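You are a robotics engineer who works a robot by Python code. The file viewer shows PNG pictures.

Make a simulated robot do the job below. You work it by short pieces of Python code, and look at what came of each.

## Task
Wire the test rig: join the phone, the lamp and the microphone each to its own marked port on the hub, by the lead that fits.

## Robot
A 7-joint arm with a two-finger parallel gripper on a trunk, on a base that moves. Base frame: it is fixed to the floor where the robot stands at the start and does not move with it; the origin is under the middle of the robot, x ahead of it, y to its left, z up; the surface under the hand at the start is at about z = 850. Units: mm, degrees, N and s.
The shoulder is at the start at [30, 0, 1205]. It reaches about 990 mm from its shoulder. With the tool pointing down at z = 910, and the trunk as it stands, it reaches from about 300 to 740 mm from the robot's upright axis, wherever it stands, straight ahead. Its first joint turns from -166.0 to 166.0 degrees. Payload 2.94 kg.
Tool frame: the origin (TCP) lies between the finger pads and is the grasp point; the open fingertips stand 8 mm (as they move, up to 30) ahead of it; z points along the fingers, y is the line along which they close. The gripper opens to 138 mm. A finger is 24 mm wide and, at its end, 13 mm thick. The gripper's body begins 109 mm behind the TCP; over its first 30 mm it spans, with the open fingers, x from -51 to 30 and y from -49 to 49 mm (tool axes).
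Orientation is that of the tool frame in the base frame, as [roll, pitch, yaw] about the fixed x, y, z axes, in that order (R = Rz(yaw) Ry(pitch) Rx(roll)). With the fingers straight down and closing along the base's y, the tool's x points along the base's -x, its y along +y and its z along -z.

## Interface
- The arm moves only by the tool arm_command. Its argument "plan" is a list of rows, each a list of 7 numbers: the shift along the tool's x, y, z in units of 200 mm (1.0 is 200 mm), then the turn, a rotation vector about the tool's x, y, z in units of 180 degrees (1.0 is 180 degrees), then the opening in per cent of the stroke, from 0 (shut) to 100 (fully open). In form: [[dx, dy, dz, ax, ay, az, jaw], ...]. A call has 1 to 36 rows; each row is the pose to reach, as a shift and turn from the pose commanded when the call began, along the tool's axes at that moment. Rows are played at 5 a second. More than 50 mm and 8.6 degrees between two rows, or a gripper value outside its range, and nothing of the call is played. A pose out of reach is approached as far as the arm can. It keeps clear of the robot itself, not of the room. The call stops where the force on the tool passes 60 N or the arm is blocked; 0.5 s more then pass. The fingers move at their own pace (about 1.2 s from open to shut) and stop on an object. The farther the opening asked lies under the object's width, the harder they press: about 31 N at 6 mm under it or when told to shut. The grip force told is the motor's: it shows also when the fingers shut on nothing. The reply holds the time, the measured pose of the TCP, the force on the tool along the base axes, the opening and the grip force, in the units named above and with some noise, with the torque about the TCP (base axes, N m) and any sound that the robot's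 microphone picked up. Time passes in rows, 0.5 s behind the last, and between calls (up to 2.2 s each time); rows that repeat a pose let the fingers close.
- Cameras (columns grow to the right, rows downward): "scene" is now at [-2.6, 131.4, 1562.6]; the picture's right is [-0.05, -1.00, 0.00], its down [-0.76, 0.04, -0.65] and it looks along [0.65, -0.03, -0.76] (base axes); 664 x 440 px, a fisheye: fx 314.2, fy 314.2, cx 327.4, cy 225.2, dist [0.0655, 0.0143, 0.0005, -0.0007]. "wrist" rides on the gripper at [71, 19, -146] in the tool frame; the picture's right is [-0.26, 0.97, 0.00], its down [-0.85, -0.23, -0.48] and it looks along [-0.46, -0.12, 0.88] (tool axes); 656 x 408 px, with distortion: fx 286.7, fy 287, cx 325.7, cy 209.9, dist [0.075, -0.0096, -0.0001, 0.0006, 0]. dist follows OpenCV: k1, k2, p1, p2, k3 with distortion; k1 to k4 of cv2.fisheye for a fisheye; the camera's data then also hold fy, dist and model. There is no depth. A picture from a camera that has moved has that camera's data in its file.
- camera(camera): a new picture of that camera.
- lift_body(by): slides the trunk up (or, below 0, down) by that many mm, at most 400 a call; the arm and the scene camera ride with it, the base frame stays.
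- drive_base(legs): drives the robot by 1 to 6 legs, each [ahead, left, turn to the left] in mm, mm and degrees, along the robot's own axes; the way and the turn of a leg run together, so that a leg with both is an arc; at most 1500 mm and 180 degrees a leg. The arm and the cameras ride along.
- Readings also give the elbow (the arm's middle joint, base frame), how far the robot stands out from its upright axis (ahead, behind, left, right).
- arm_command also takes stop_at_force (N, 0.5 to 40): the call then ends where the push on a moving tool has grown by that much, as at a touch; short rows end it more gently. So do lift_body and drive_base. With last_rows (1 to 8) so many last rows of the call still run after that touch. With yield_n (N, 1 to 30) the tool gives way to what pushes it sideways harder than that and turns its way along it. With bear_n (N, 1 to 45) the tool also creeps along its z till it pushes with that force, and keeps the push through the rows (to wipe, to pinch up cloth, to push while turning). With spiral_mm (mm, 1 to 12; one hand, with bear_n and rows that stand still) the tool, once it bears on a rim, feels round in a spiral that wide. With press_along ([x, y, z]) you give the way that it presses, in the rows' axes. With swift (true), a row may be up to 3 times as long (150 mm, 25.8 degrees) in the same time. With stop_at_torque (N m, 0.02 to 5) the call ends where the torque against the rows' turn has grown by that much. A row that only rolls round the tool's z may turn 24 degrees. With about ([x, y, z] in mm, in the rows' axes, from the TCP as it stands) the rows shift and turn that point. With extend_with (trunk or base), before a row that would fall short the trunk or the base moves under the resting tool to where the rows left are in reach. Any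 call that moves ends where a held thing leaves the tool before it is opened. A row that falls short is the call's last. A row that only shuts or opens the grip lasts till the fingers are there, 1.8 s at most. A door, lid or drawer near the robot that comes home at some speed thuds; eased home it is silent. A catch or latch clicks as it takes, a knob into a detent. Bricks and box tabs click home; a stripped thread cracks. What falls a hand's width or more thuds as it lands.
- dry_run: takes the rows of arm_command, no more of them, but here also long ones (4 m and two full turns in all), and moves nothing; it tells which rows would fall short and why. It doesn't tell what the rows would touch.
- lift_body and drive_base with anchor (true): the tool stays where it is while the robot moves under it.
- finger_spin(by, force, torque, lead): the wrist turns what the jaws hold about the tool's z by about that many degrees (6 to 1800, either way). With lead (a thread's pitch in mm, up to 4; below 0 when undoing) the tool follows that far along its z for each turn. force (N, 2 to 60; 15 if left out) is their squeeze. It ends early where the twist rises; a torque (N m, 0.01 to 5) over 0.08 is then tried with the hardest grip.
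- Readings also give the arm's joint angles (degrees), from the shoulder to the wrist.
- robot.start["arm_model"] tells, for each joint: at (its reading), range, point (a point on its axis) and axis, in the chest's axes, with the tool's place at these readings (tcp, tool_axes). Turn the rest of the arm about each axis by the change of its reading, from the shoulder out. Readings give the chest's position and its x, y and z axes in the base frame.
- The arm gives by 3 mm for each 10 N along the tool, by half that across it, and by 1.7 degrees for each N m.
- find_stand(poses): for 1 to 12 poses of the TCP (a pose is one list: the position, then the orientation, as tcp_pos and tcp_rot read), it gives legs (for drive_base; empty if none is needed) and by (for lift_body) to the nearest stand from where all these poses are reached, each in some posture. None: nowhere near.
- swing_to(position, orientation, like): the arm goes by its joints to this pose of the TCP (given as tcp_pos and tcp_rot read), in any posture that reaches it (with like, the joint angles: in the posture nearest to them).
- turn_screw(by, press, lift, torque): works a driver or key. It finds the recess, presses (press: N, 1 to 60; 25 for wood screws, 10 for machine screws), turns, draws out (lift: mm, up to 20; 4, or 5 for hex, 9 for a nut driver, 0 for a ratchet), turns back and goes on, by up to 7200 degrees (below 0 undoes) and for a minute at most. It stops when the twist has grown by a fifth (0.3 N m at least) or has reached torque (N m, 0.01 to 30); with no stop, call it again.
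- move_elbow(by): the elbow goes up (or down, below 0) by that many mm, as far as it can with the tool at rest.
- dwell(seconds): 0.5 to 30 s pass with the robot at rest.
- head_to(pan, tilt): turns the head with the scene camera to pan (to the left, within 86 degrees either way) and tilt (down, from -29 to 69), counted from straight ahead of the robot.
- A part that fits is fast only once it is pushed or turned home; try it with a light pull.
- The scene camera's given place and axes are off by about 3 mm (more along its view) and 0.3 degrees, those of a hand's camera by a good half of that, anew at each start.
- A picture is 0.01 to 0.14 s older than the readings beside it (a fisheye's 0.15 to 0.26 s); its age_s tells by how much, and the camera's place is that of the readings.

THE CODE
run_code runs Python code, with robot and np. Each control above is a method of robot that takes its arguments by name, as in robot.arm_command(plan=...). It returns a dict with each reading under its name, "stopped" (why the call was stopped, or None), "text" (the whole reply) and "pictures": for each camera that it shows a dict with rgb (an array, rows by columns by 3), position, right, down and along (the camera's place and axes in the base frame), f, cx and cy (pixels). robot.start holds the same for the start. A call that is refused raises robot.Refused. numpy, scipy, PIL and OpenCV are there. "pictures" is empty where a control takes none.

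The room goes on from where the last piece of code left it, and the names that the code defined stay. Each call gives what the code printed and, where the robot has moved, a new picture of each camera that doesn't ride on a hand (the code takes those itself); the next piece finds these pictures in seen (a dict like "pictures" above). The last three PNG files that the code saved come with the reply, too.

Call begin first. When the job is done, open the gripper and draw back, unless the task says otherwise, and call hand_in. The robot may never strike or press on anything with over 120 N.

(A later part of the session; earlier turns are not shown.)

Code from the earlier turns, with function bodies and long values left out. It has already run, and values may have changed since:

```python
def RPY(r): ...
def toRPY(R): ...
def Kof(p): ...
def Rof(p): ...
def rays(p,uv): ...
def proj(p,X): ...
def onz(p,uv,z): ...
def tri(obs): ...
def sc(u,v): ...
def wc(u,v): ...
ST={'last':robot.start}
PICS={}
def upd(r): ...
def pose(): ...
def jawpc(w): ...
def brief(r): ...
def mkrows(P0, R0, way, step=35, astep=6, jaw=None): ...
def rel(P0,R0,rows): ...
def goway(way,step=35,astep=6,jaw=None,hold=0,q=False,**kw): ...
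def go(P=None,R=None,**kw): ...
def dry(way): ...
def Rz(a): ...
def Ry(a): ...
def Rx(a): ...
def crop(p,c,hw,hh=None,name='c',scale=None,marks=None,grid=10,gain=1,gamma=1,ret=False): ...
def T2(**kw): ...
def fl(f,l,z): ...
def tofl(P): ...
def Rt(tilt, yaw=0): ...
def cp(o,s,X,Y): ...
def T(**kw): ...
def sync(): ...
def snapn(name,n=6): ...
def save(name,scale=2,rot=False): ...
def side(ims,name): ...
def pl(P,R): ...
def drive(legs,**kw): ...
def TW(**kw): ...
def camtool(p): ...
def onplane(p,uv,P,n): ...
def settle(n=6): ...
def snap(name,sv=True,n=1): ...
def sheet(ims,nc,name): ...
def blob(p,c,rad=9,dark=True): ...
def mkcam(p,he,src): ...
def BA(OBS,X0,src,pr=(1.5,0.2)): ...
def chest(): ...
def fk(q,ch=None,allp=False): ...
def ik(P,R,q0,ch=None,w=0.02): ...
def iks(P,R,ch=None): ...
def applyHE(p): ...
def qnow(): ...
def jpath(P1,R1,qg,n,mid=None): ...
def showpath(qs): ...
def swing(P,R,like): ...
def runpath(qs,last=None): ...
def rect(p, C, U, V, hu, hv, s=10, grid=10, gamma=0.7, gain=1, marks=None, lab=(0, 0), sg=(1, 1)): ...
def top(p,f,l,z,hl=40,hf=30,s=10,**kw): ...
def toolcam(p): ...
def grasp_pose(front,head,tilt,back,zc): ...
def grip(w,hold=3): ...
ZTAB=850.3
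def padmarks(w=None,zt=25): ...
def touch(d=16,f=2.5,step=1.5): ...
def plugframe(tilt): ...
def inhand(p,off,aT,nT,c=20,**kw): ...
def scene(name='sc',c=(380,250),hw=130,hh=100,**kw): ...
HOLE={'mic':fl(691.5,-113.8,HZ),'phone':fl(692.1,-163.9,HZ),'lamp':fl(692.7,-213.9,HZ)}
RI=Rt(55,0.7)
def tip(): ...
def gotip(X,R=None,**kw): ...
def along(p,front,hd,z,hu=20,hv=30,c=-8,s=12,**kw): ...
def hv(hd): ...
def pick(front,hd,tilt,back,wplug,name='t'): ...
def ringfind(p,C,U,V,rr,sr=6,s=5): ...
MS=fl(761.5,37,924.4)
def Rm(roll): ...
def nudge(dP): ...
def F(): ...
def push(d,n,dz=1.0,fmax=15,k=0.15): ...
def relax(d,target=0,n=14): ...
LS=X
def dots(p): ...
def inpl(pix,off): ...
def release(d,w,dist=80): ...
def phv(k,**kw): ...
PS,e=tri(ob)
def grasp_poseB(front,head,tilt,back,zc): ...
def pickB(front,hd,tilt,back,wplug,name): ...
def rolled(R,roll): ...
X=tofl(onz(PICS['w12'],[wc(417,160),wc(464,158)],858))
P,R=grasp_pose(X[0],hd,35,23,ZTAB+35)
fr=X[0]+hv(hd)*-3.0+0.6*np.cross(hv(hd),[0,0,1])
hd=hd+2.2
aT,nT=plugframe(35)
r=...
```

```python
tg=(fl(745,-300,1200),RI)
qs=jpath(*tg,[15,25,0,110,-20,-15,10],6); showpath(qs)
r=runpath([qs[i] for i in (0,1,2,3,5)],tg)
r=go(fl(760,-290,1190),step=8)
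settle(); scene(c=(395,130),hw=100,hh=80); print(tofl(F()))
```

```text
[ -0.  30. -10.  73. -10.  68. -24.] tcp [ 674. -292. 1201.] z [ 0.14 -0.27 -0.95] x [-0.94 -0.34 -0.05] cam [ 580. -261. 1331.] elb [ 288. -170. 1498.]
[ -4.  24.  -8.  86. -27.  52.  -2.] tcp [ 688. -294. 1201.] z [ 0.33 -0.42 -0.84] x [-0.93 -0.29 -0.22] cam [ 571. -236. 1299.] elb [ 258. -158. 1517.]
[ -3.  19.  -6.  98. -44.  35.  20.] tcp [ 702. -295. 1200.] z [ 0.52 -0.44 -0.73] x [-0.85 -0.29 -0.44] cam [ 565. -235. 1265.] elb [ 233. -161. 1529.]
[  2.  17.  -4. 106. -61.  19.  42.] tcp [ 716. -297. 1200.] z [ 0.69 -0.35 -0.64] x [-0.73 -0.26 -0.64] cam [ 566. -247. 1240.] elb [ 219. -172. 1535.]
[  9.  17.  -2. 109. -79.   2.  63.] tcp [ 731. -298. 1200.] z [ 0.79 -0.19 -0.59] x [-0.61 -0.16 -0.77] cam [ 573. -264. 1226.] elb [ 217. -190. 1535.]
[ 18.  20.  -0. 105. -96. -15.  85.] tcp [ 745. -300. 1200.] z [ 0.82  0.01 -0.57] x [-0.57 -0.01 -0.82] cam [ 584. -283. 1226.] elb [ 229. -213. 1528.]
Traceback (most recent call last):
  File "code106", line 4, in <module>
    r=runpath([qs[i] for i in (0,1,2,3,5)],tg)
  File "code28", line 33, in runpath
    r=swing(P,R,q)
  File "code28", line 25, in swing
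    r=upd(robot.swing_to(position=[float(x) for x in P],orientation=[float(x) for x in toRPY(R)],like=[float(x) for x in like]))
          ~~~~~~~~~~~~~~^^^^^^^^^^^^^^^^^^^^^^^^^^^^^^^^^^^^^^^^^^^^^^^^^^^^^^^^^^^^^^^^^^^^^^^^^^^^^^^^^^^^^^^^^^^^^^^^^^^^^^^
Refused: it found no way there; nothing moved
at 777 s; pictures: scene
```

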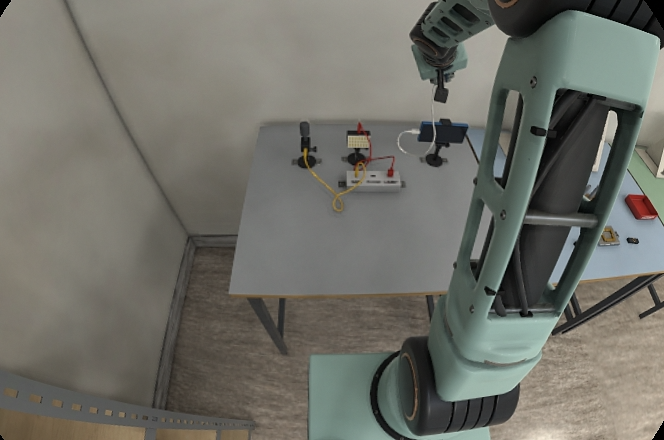

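```python
settle(); sync(); print(qnow(),tofl(pose()[0]),ST['last']['width'])
scene(c=(395,130),hw=100,hh=80)
tg=(fl(690,-285,1070),RI)
qs=jpath(*tg,[15,25,0,110,-30,-25,15],5); showpath(qs)
```

```text
[  0.5  17.   -5.1 105.9 -60.4  18.6  40.6] [ 716.52 -297.95 1199.7 ] 17.3
sc origin 295 50 scale 5
[  5.  17.  -4. 109. -55.  10.  37.] tcp [ 711. -295. 1174.] z [ 0.71 -0.25 -0.66] x [-0.71 -0.23 -0.67] cam [ 558. -256. 1216.] elb [ 220. -180. 1533.]
[  9.  18.  -3. 113. -50.   1.  33.] tcp [ 706. -293. 1148.] z [ 0.73 -0.16 -0.66] x [-0.68 -0.18 -0.71] cam [ 551. -263. 1189.] elb [ 226. -190. 1531.]
[ 12.  20.  -2. 116. -45.  -8.  29.] tcp [ 701. -290. 1122.] z [ 0.76 -0.09 -0.64] x [-0.65 -0.13 -0.75] cam [ 543. -268. 1160.] elb [ 235. -201. 1526.]
[ 15.  23.  -1. 119. -40. -17.  25.] tcp [ 695. -288. 1096.] z [ 0.79 -0.03 -0.61] x [-0.61 -0.07 -0.79] cam [ 536. -269. 1128.] elb [ 248. -212. 1518.]
[ 18.  27.   0. 122. -35. -26.  21.] tcp [ 690. -285. 1070.] z [ 0.82  0.01 -0.57] x [-0.57 -0.01 -0.82] cam [ 529. -268. 1096.] elb [ 265. -224. 1506.]
at 778 s; pictures: scene, sc.png
```

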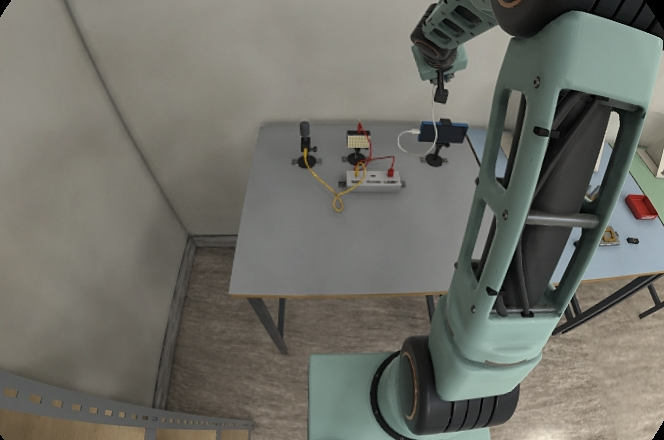

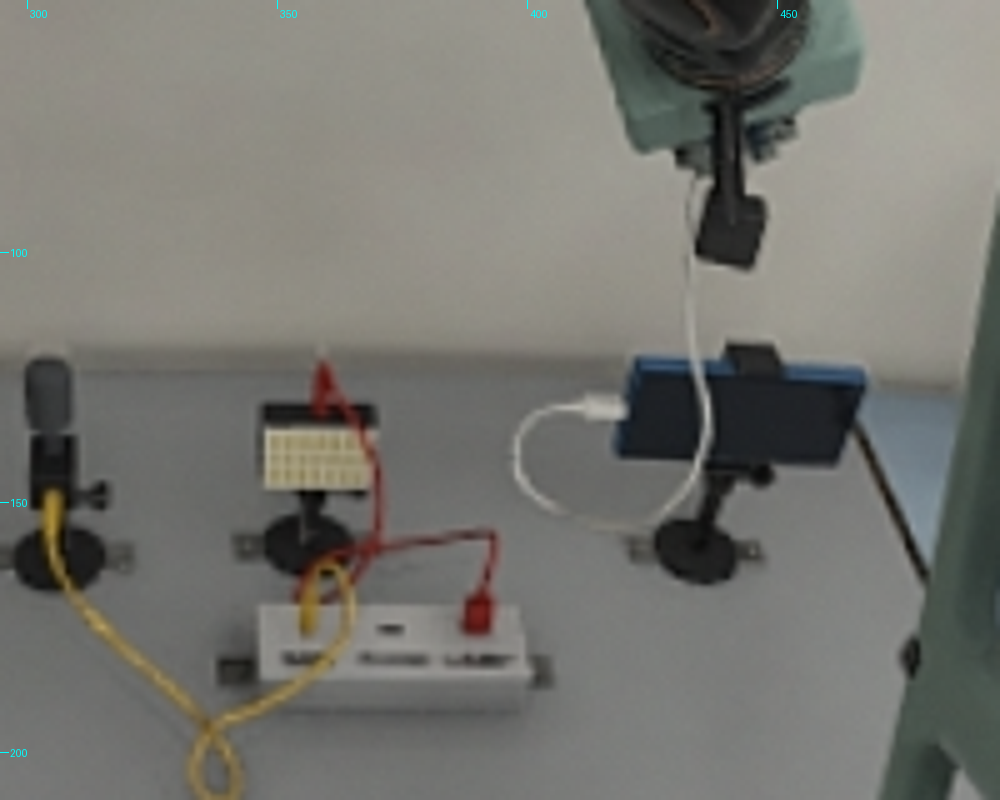

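```python
tg=(fl(690,-300,1070),RI)
qs=jpath(*tg,[15,25,0,110,-30,-25,15],5)
r=runpath([qs[i] for i in (0,2,4)],tg)
r=go(fl(680,-290,1020),step=8)
p=snap('u4'); scene(c=(395,140),hw=100,hh=80); print(tofl(F()))
```

```text
t 781.7 pos [739.9, -136.0, 1070.5] rot [179.9, 54.9, -166.1] F [0.0, 0.7, 0.1] T [-0.03, 0.0, -0.01] w 17.3 g 30.6 stop None
[ 20.4  27.3   0.6 120.8 -39.1 -26.4  23.9]
t 783.6 pos [727.5, -128.4, 1020.0] rot [-180.0, 54.8, -166.1] F [-0.5, 0.7, -0.7] T [0.02, 0.01, -0.02] w 17.3 g 30.7 stop None
    joints allow a turn about the tool's z of: [310.0, -290.0]
sc origin 295 60 scale 5
[-0.18  0.03 -0.11]
at 785 s; pictures: scene, u4.png, sc.png
```

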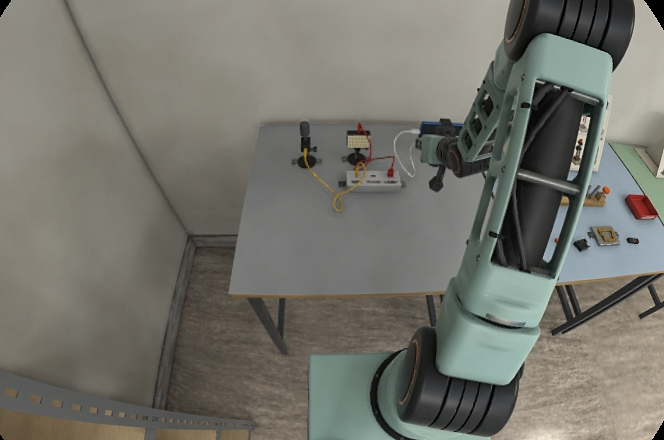

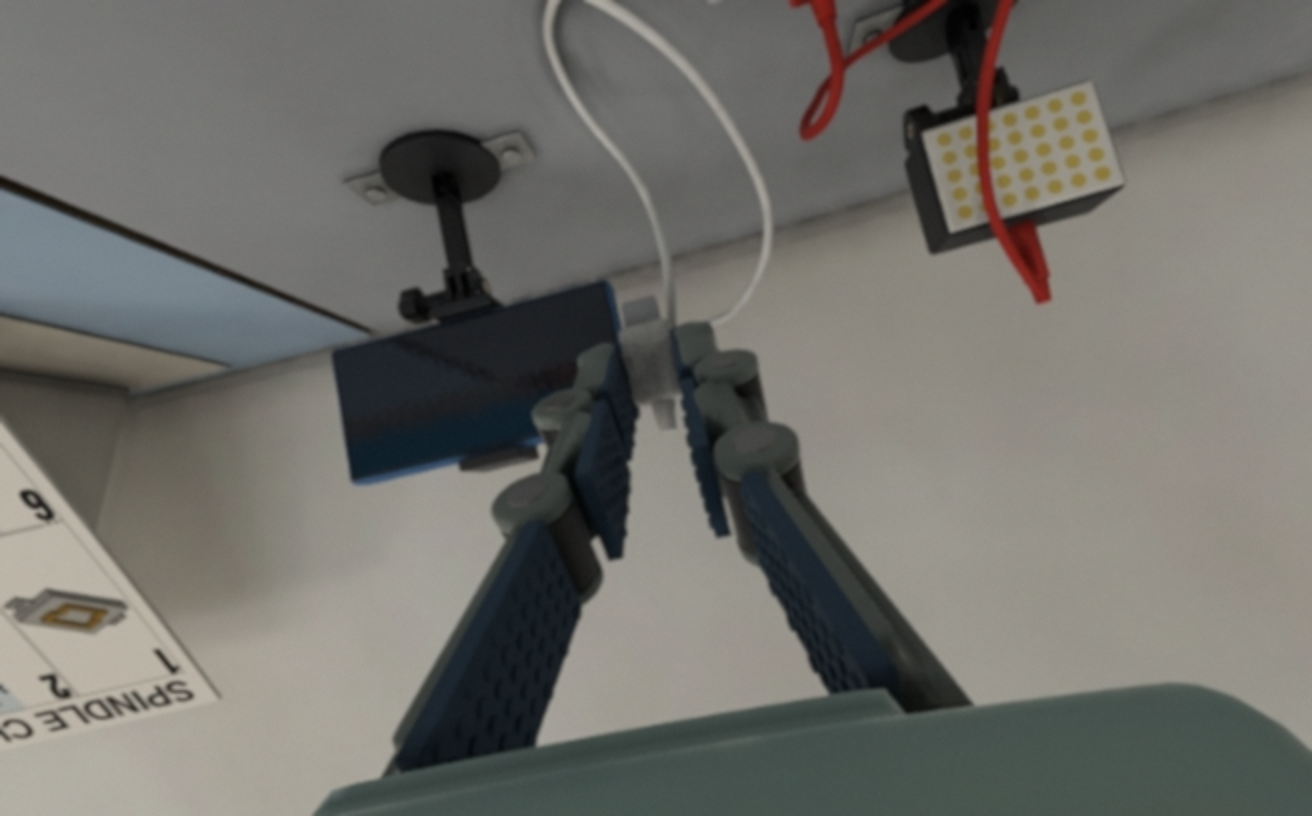

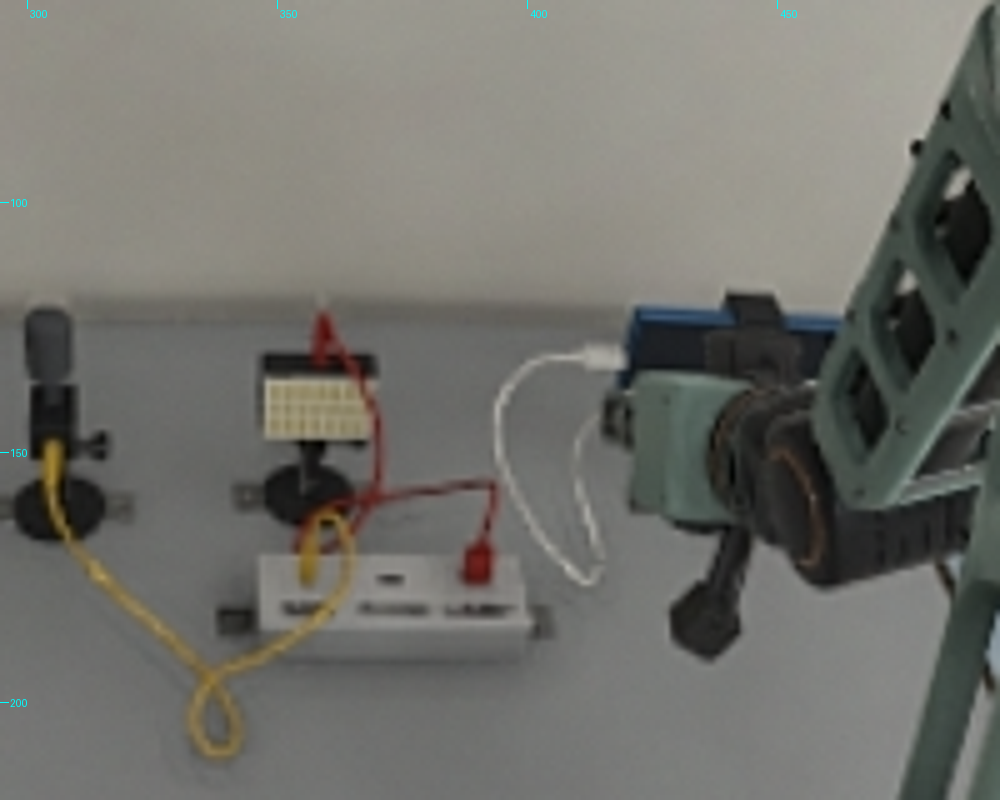

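```python
r=gotip(HOLE['phone']+fl(0,0,100),RI,step=8)
r=gotip(HOLE['phone']+fl(0,0,15),RI,step=5,stop_at_force=3); print(qnow())
p=snap('u5',n=2); print(tofl(tip()),tofl(F()))
crop(p,(320,160),55,45,'c',gamma=.8,marks=proj(p,[HOLE['phone'],tip()]))
```

```text
t 788.9 pos [685.9, -8.6, 1019.5] rot [-180.0, 54.8, -166.1] F [0.0, -0.8, -0.5] T [-0.02, 0.02, -0.04] w 17.3 g 30.7 stop None
    joints allow a turn about the tool's z of: [300.0, -290.0]
t 792.8 pos [684.6, -9.4, 934.9] rot [179.9, 54.9, -166.0] F [1.1, -0.1, 0.3] T [-0.04, 0.01, -0.03] w 17.3 g 30.6 stop None
    joints allow a turn about the tool's z of: [290.0, -280.0]
[ -3.4  44.8  -4.3 127.1  -2.4 -46.8   4.1]
[ 690.91 -163.95  895.21] [-0.07 -0.01  0.03]
c origin 265 115 scale 10
at 795 s; pictures: scene, u5.png, c.png
```

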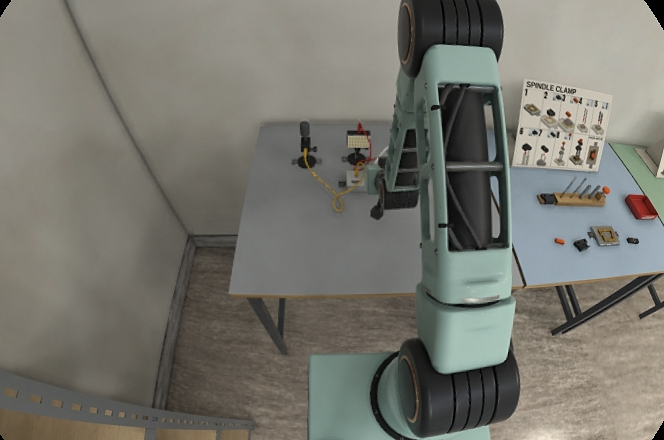

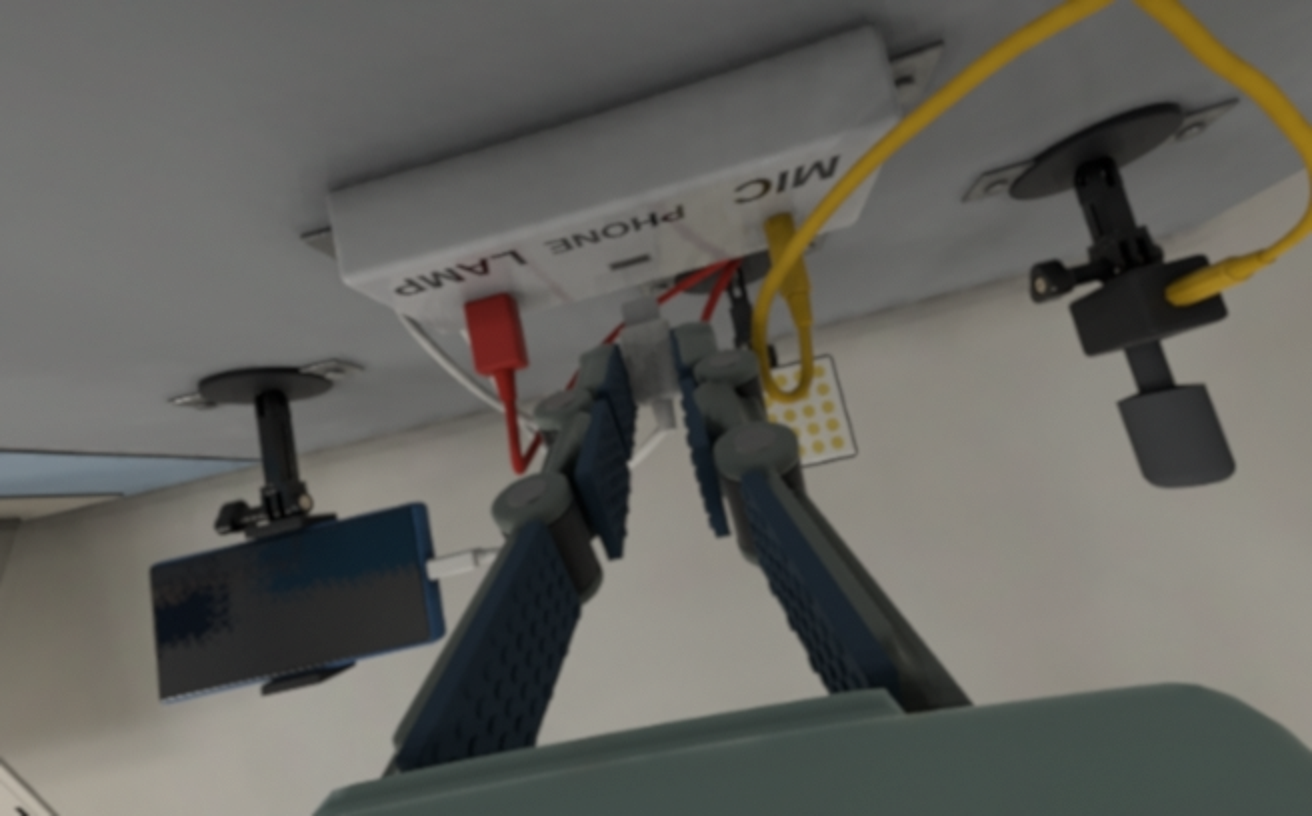

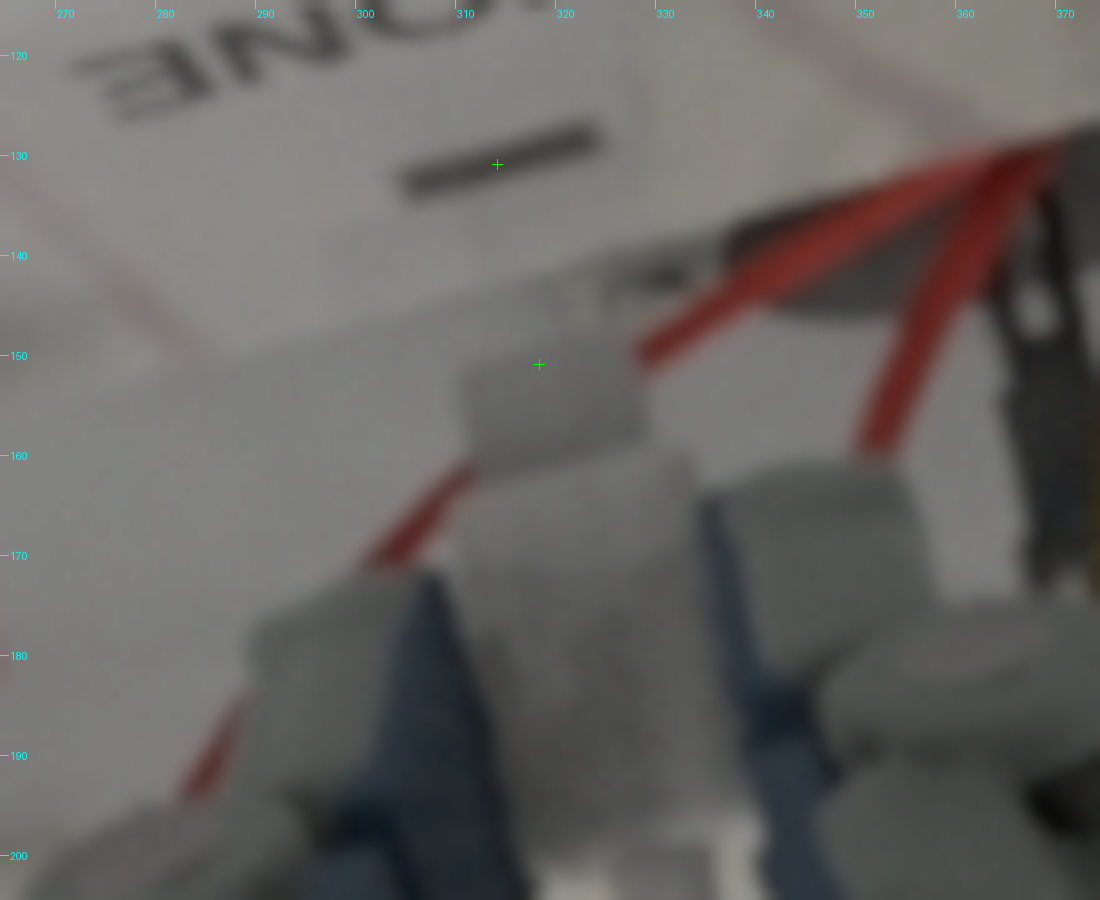

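```python
o=(265,115)
d1=inpl([cp(o,10,500,162)],26.3); d2=inpl([cp(o,10,457,375),cp(o,10,630,332)],24.0); print(d1,d2)
dy=d1[0,0]-d2[:,0].mean(); print(dy)
R=ST['cmd'][1]
r=go(ST['cmd'][0]+R[:,1]*dy-[0,0,11.5]+fl(0.3,0,0),step=3,q=True)
p=snap('u6',sv=False,n=2); print(tofl(tip()))
r=go(ST['cmd'][0]-[0,0,9],step=1,stop_at_force=2.5)
p=snap('u7',sv=False,n=2); print(tofl(tip()),tofl(F()))
side([crop(k,(320,153),20,20,gamma=.8,scale=15,grid=5,ret=True) for k in ('u6','u7')],'c')
```

```text
[[ 0.38 53.36]] [[-5.26 39.05]
 [ 6.58 38.84]]
-0.2821110120343171
[ 692.57 -163.41  883.31]
t 799.9 pos [687.0, -9.6, 919.5] rot [180.0, 54.8, -165.9] F [-0.3, 0.3, 0.7] T [-0.02, -0.02, 0.0] w 17.3 g 30.7 stop stopped in row 8: the force on the tool changed by as much as was asked; the commanded pose now lies on the row's line, as far along as the tool got
    joints allow a turn about the tool's z of: [290.0, -270.0] | stopped in row 8: the force on the tool changed by as much as was asked; the commanded pose now lies on the row's line, as far along as the tool got
[ 693.11 -164.77  879.71] [ 0.29  0.22 -0.26]
at 802 s; pictures: scene, c.png
```

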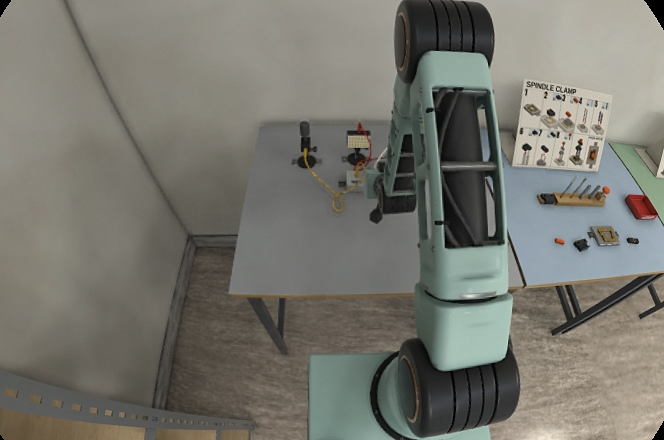

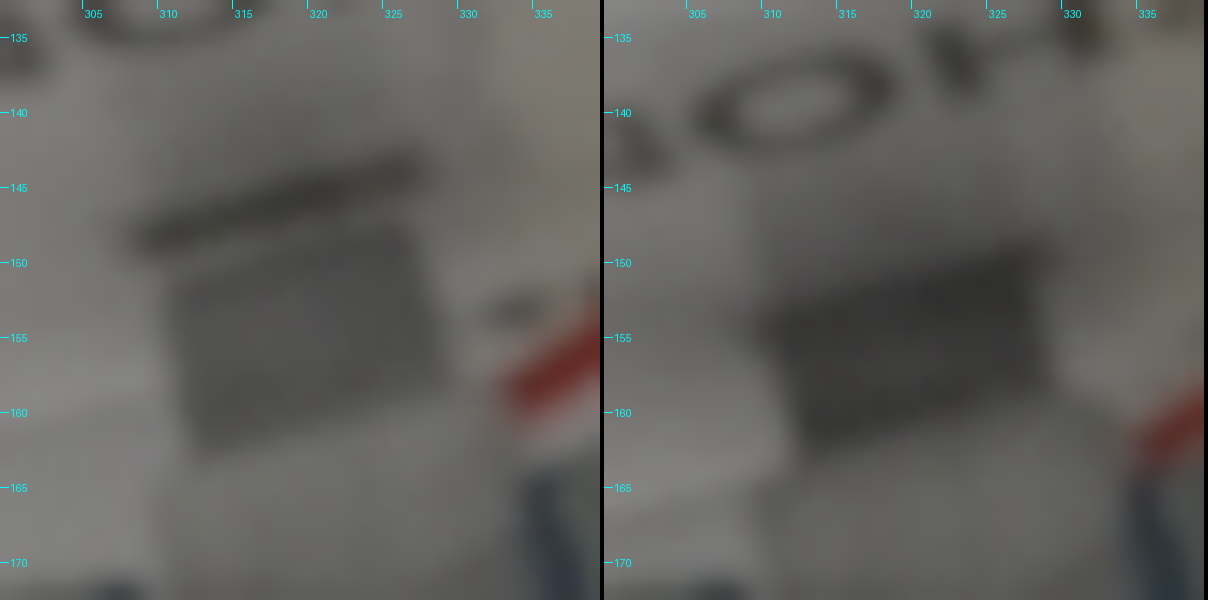

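```python
push([0,0,-1],9,fmax=7.5)
p=snap('u8',sv=False,n=2)
crop(p,(322,170),35,40,'c',gamma=.8,grid=5)
```

```text
0 tip [ 693.1 -164.8  879.8] F [-0.1  0.2 -0.6] w 17.3
1 tip [ 693.1 -165.1  879.6] F [-0.7  1.9  2. ] w 17.3
2 tip [ 691.9 -164.4  878.8] F [1.5 1.  3.7] w 17.3
3 tip [ 691.9 -164.4  878.8] F [1.3 1.2 3.5] w 17.3
4 tip [ 693.1 -164.2  877.6] F [-0.3  0.2  5.5] w 17.3
5 tip [ 693.1 -164.1  877.5] F [-0.   0.9  6.8] w 17.3
6 tip [ 693.  -164.9  877.1] F [-0.5 -0.4  7.8] w 17.3
c origin 287 130 scale 11
at 812 s; pictures: scene, c.png
```

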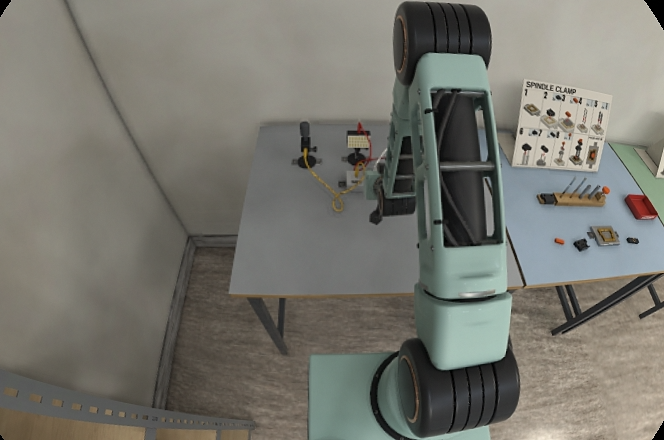

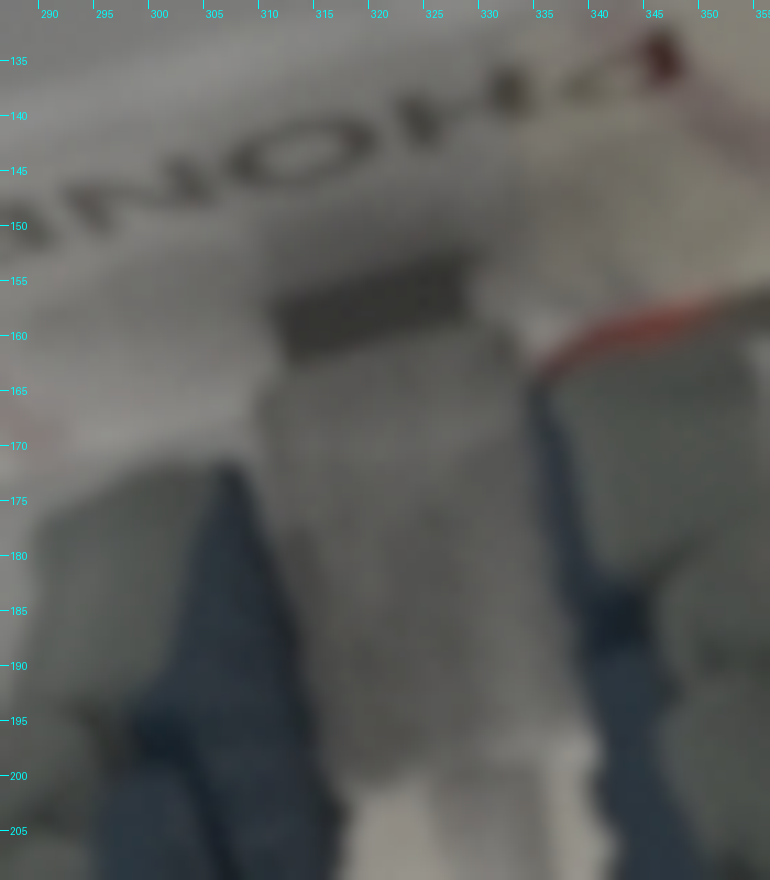

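```python
push([0,0,-1],14,fmax=14)
p=snap('u9',sv=False,n=2)
crop(p,(322,170),35,40,'c',gamma=.8,grid=5)
```

```text
0 tip [ 693.  -164.9  877.1] F [-0.2 -0.2  7.3] w 17.3
1 tip [ 692.9 -165.   876.6] F [-2.1 -0.3  8.8] w 17.3
2 tip [ 692.4 -163.8  876.8] F [-1.1  0.8  9.9] w 17.3
3 tip [ 692.4 -163.8  876.6] F [-0.8 -0.3 10.1] w 17.3
4 tip [ 692.4 -163.5  873.3] F [-0.1  0.7  7.9] w 17.3
    ['heard: snap'] None
5 tip [ 692.7 -164.   872.8] F [-0.5 -0.1  8. ] w 17.3
6 tip [ 693.2 -164.2  871.2] F [-0.7 -0.1  8.6] w 17.3
7 tip [ 693.2 -164.1  871.3] F [-1.3 -0.3 10.2] w 17.3
8 tip [ 693.2 -164.1  871.2] F [-1.6 -0.7 11.9] w 17.3
9 tip [ 693.2 -164.1  871.2] F [-0.3 -0.5 13.4] w 17.3
10 tip [ 693.3 -164.1  871.2] F [-0.3 -0.4 15.4] w 17.3
c origin 287 130 scale 11
at 826 s; pictures: scene, c.png
```

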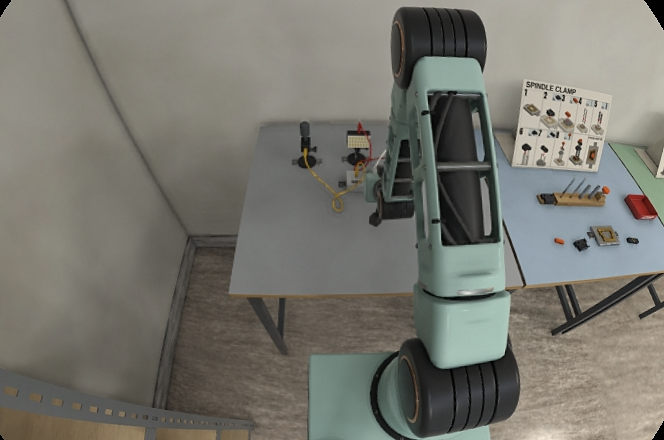

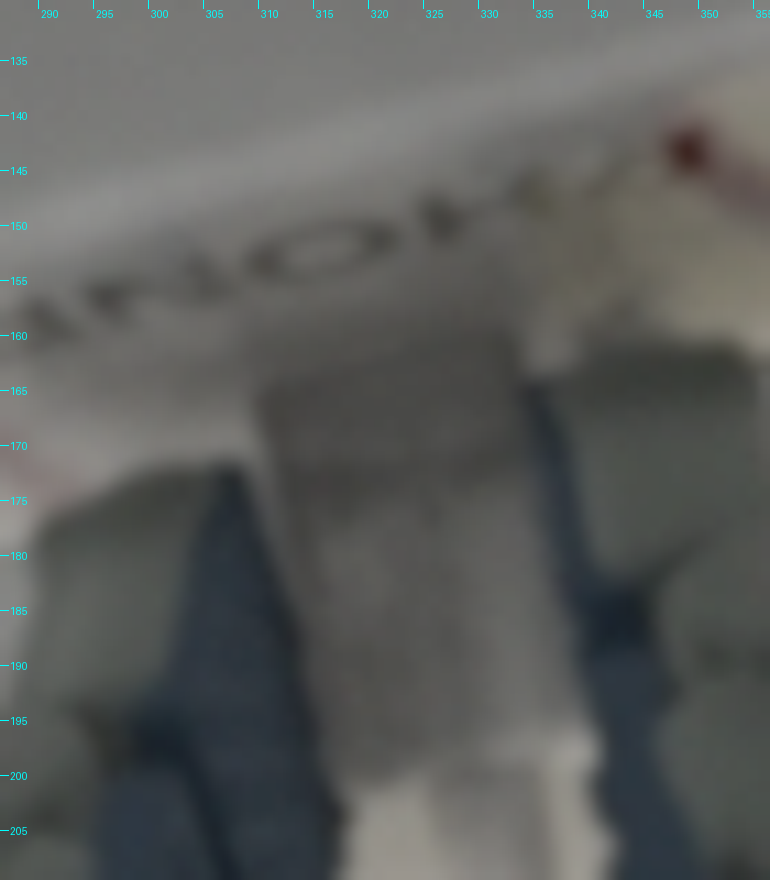

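```python
release([0,0,-1],24,dist=100)
p=snap('z1',n=2)
```

```text
0 tip [ 693.2 -164.1  871.2] F [-0.5 -0.1 15.2]
1 tip [ 693.2 -164.1  871.1] F [ 0.8 -0.5  9.4]
2 tip [ 693.1 -164.1  871.1] F [-0.3  0.8  6.9]
3 tip [ 693.2 -164.1  871.1] F [ 0.9 -0.2  2.9]
4 tip [ 693.1 -164.1  871.2] F [ 1.4  0.1 -1.6]
0 tip [ 693.  -164.1  871.1] F [ 0.5 -0.  -2.6]
1 tip [ 693.2 -164.1  871.3] F [ 1.4  0.2 -0.9]
2 tip [ 693.1 -164.2  871.1] F [ 0.4 -1.2  2.5]
3 tip [ 693.1 -164.2  871.2] F [ 0.6 -0.7  0.7]
t 837.4 pos [686.7, -9.0, 910.9] rot [-179.8, 55.0, -166.1] F [-0.7, 0.4, -0.4] T [-0.03, -0.02, 0.03] w 24.2 g 0.0 stop None
    mean force: [-0.23, -0.15, 0.01] | joints allow a turn about the tool's z of: [290.0, -270.0]
t 840.1 pos [669.1, -10.6, 925.5] rot [-179.8, 55.0, -166.1] F [-0.4, -0.4, 0.0] T [0.0, -0.01, 0.0] w 24.2 g 0.1 stop None
    joints allow a turn about the tool's z of: [290.0, -280.0]
t 843.8 pos [606.8, -28.7, 976.5] rot [-179.8, 55.0, -166.1] F [-0.5, -0.1, 0.2] T [0.0, 0.01, -0.01] w 24.2 g 0.1 stop None
    joints allow a turn about the tool's z of: [290.0, -290.0]
at 845 s; pictures: scene, z1.png
```

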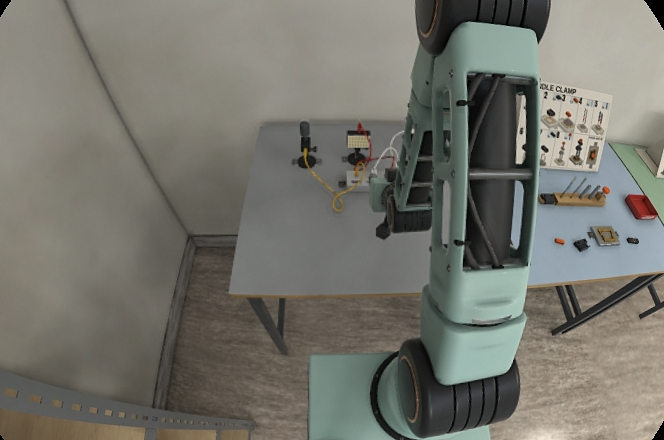

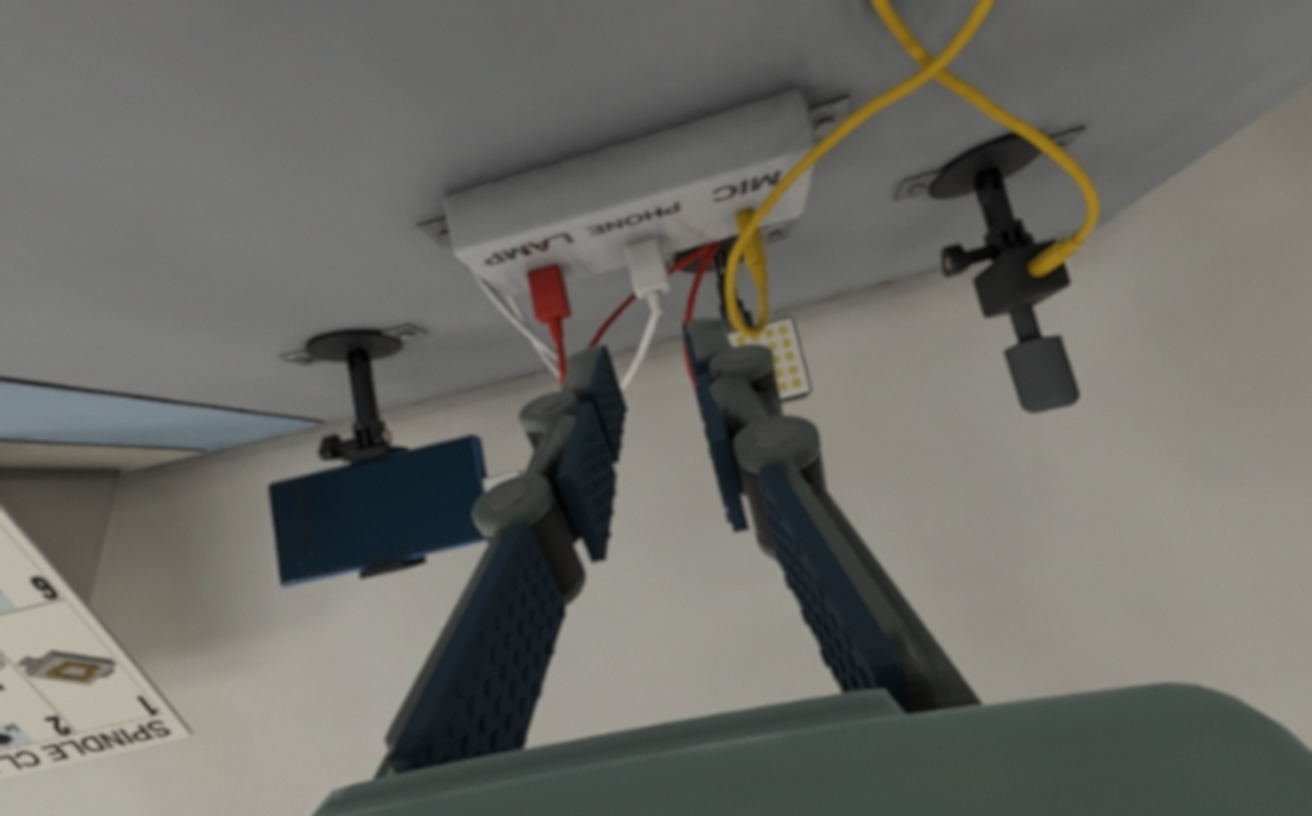

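```python
r=go(fl(600,-170,1040),Rt(55,0),step=15)
r=go(jaw=100,hold=4,q=True)
snap('z2',n=2)
r=go(fl(690,-290,1060),Rt(55,0),step=20); snap('z3',sv=False,n=2)
r=go(fl(690,-130,1070),Rt(58,0),step=20); snap('z4',sv=False,n=2)
r=go(fl(700,-60,1080),Rt(45,20),step=20); snap('z5',sv=False,n=2); print(qnow())
def cr(k,X,**kw): 
    im=crop(k,proj(PICS[k],X)[0],28,24,scale=7,gamma=.7,grid=0,ret=True); return im.rotate(180)
sheet([cr('z1',HOLE['mic']+[0,0,8]),cr('z1',HOLE['phone']+[0,0,8]),cr('z1',HOLE['lamp']+[0,0,8]),cr('z5',MS),cr('z3',PS+fl(0,8,0)),cr('z4',LS+[0,0,8])],3,'c')
```

```text
t 846.8 pos [621.8, -30.4, 1041.5] rot [-179.9, 55.0, -166.7] F [1.1, -0.2, 0.7] T [-0.01, 0.0, 0.01] w 24.2 g 0.0 stop None
    joints allow a turn about the tool's z of: [290.0, -290.0]
t 852.5 pos [736.6, -127.4, 1061.3] rot [-179.9, 54.9, -166.5] F [0.1, -0.4, -0.2] T [0.01, 0.0, 0.02] w 138.1 g 0.0 stop None
    joints allow a turn about the tool's z of: [310.0, -290.0]
t 856.3 pos [701.2, 28.7, 1072.1] rot [-179.8, 57.7, -166.8] F [-0.2, 0.1, 0.6] T [0.03, -0.02, 0.07] w 138.1 g 0.1 stop None
    joints allow a turn about the tool's z of: [300.0, -300.0]
t 859.1 pos [693.2, 100.0, 1081.2] rot [179.7, 45.0, -147.1] F [-1.2, 0.2, -0.5] T [0.02, -0.06, 0.0] w 138.1 g 0.1 stop None
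    joints allow a turn about the tool's z of: [320.0, -240.0]
[ 16.1  26.8  25.2 113.9 -30.   -2.6  13.3]
at 861 s; pictures: scene, z2.png, c.png
```

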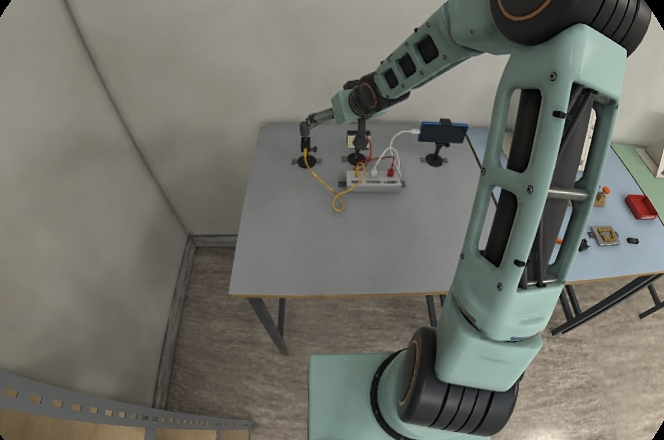

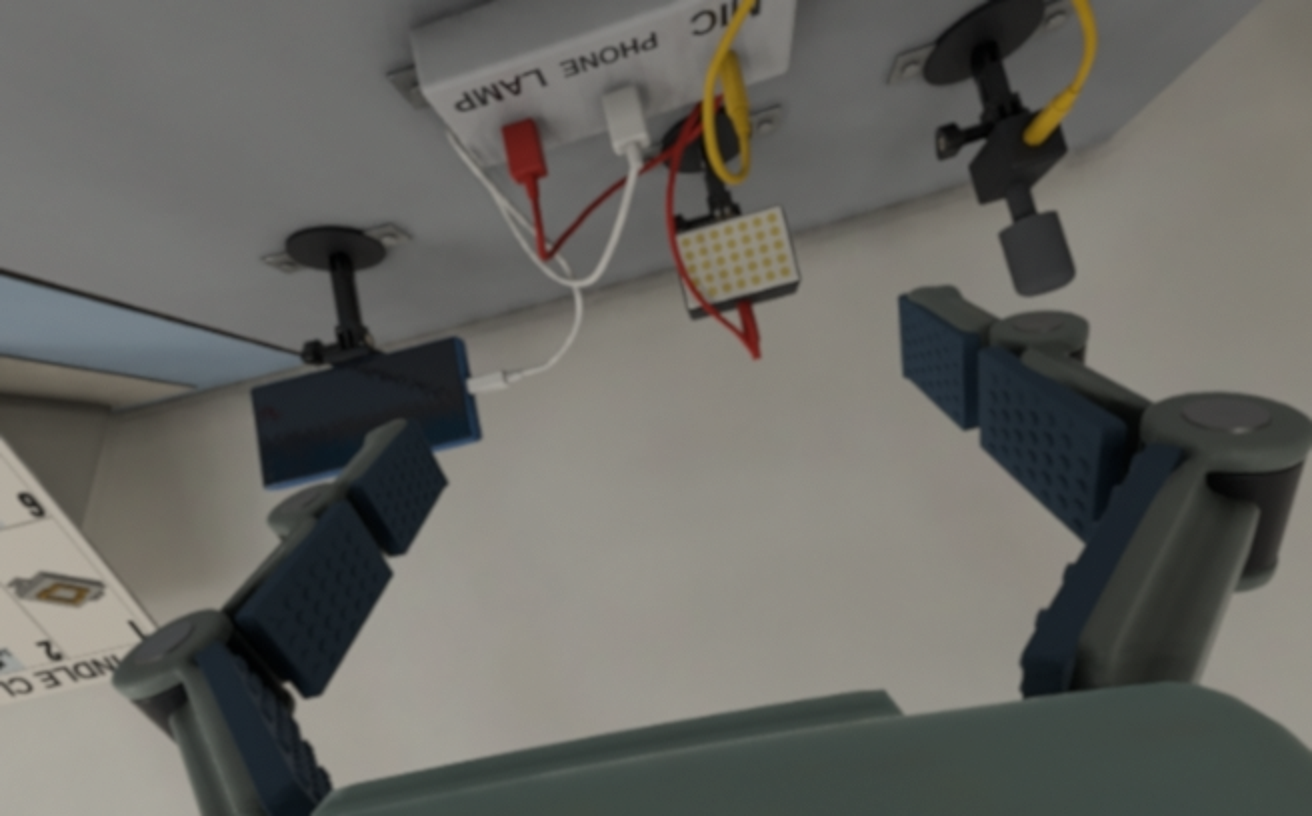

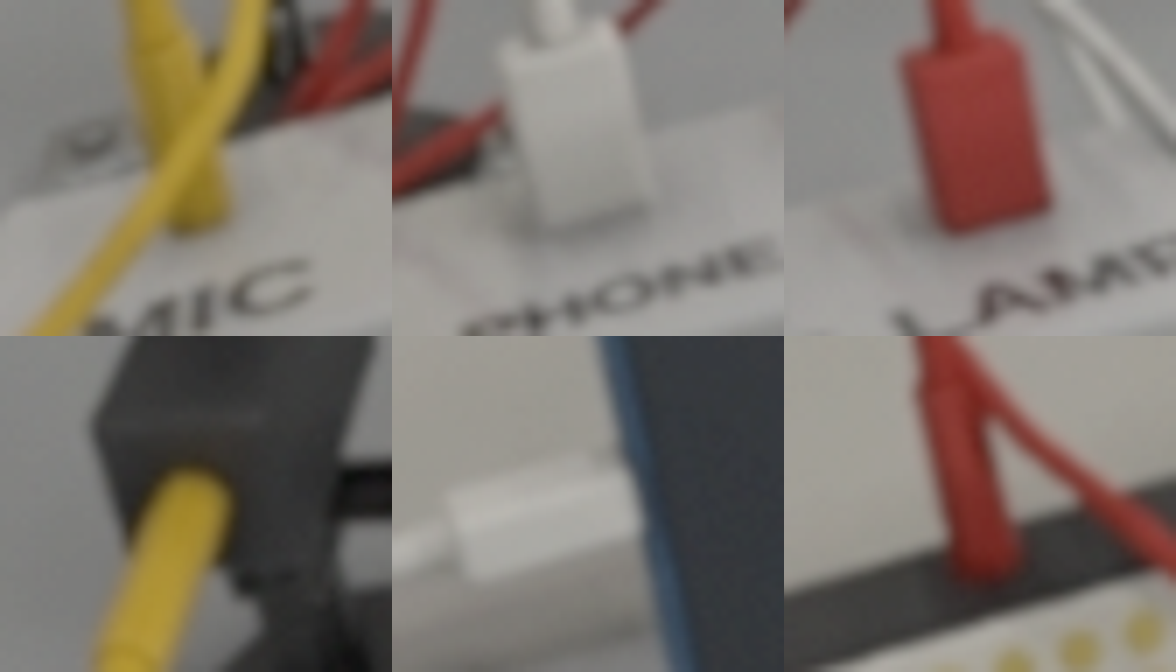

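```python
tg=(fl(480,-230,1170),Rt(0,0))
qs=jpath(*tg,[10,20,0,110,0,50,-10],3,mid=[0,0,25]); showpath(qs)
r=runpath(qs,tg)
r=upd(robot.dwell(seconds=5)); brief(r)
snap('z6'); scene(c=(375,165),hw=110,hh=70)
```

```text
[  9.  11.  17. 117. -20.  20.   6.] tcp [ 625. -117. 1133.] z [ 0.55  0.01 -0.84] x [-0.79 -0.31 -0.52] cam [ 484. -122. 1215.] elb [ 183. -172. 1547.]
[  6.   4.   8. 115. -10.  43.  -2.] tcp [ 553. -173. 1163.] z [ 0.33 -0.09 -0.94] x [-0.93 -0.2  -0.3 ] cam [ 436. -156. 1276.] elb [ 141. -168. 1556.]
[  9.   6.   0. 108.   0.  66.  -9.] tcp [ 480. -230. 1170.] z [ 0. -0. -1.] x [-1.  0. -0.] cam [ 409. -211. 1316.] elb [ 151. -178. 1554.]
t 864.7 pos [519.5, -115.3, 1169.7] rot [179.8, 0.2, -166.9] F [-0.1, -0.3, -0.4] T [0.0, 0.0, 0.01] w 138.1 g 0.0 stop None
[ 14.6   5.7   5.3 108.9  -0.2  65.3  -8.8]
t 869.7 pos [519.8, -115.0, 1169.6] rot [179.9, 0.1, -166.9] F [0.3, -0.1, 0.0] T [-0.02, -0.04, -0.02] w 138.1 g 0.1 stop None
    mean force: [0.07, -0.11, 0.05]
sc origin 265 95 scale 5
at 871 s; pictures: scene, z6.png, sc.png
```

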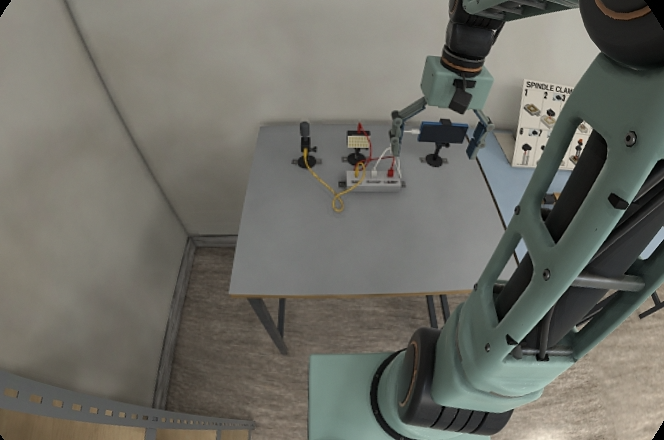

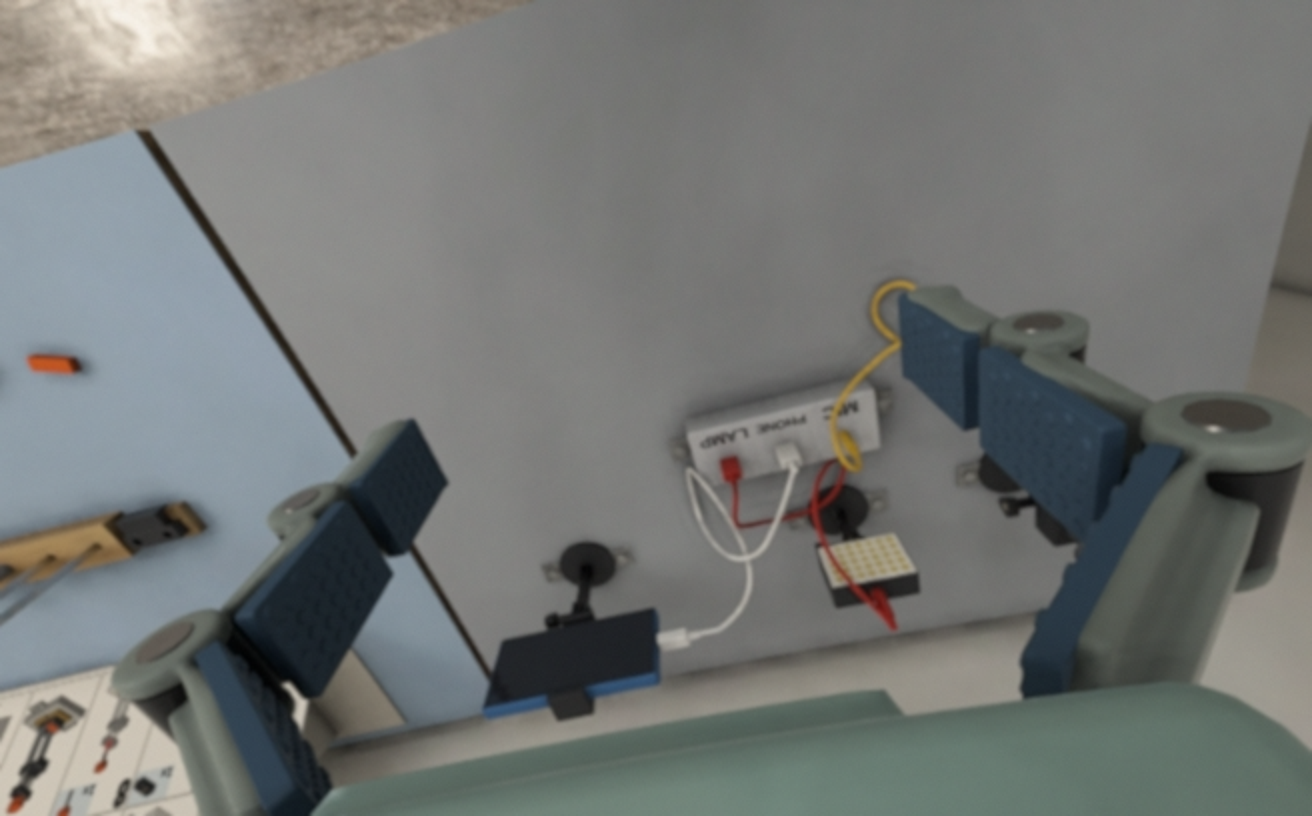

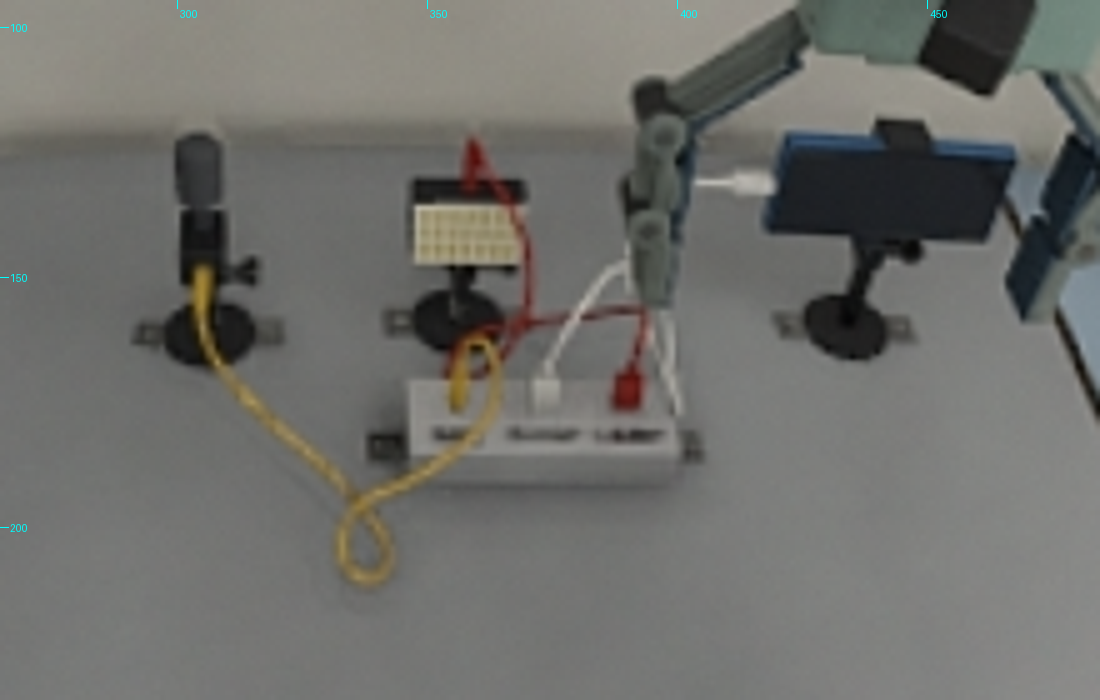

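Request:
hand_in()

```text
Handed in.
```

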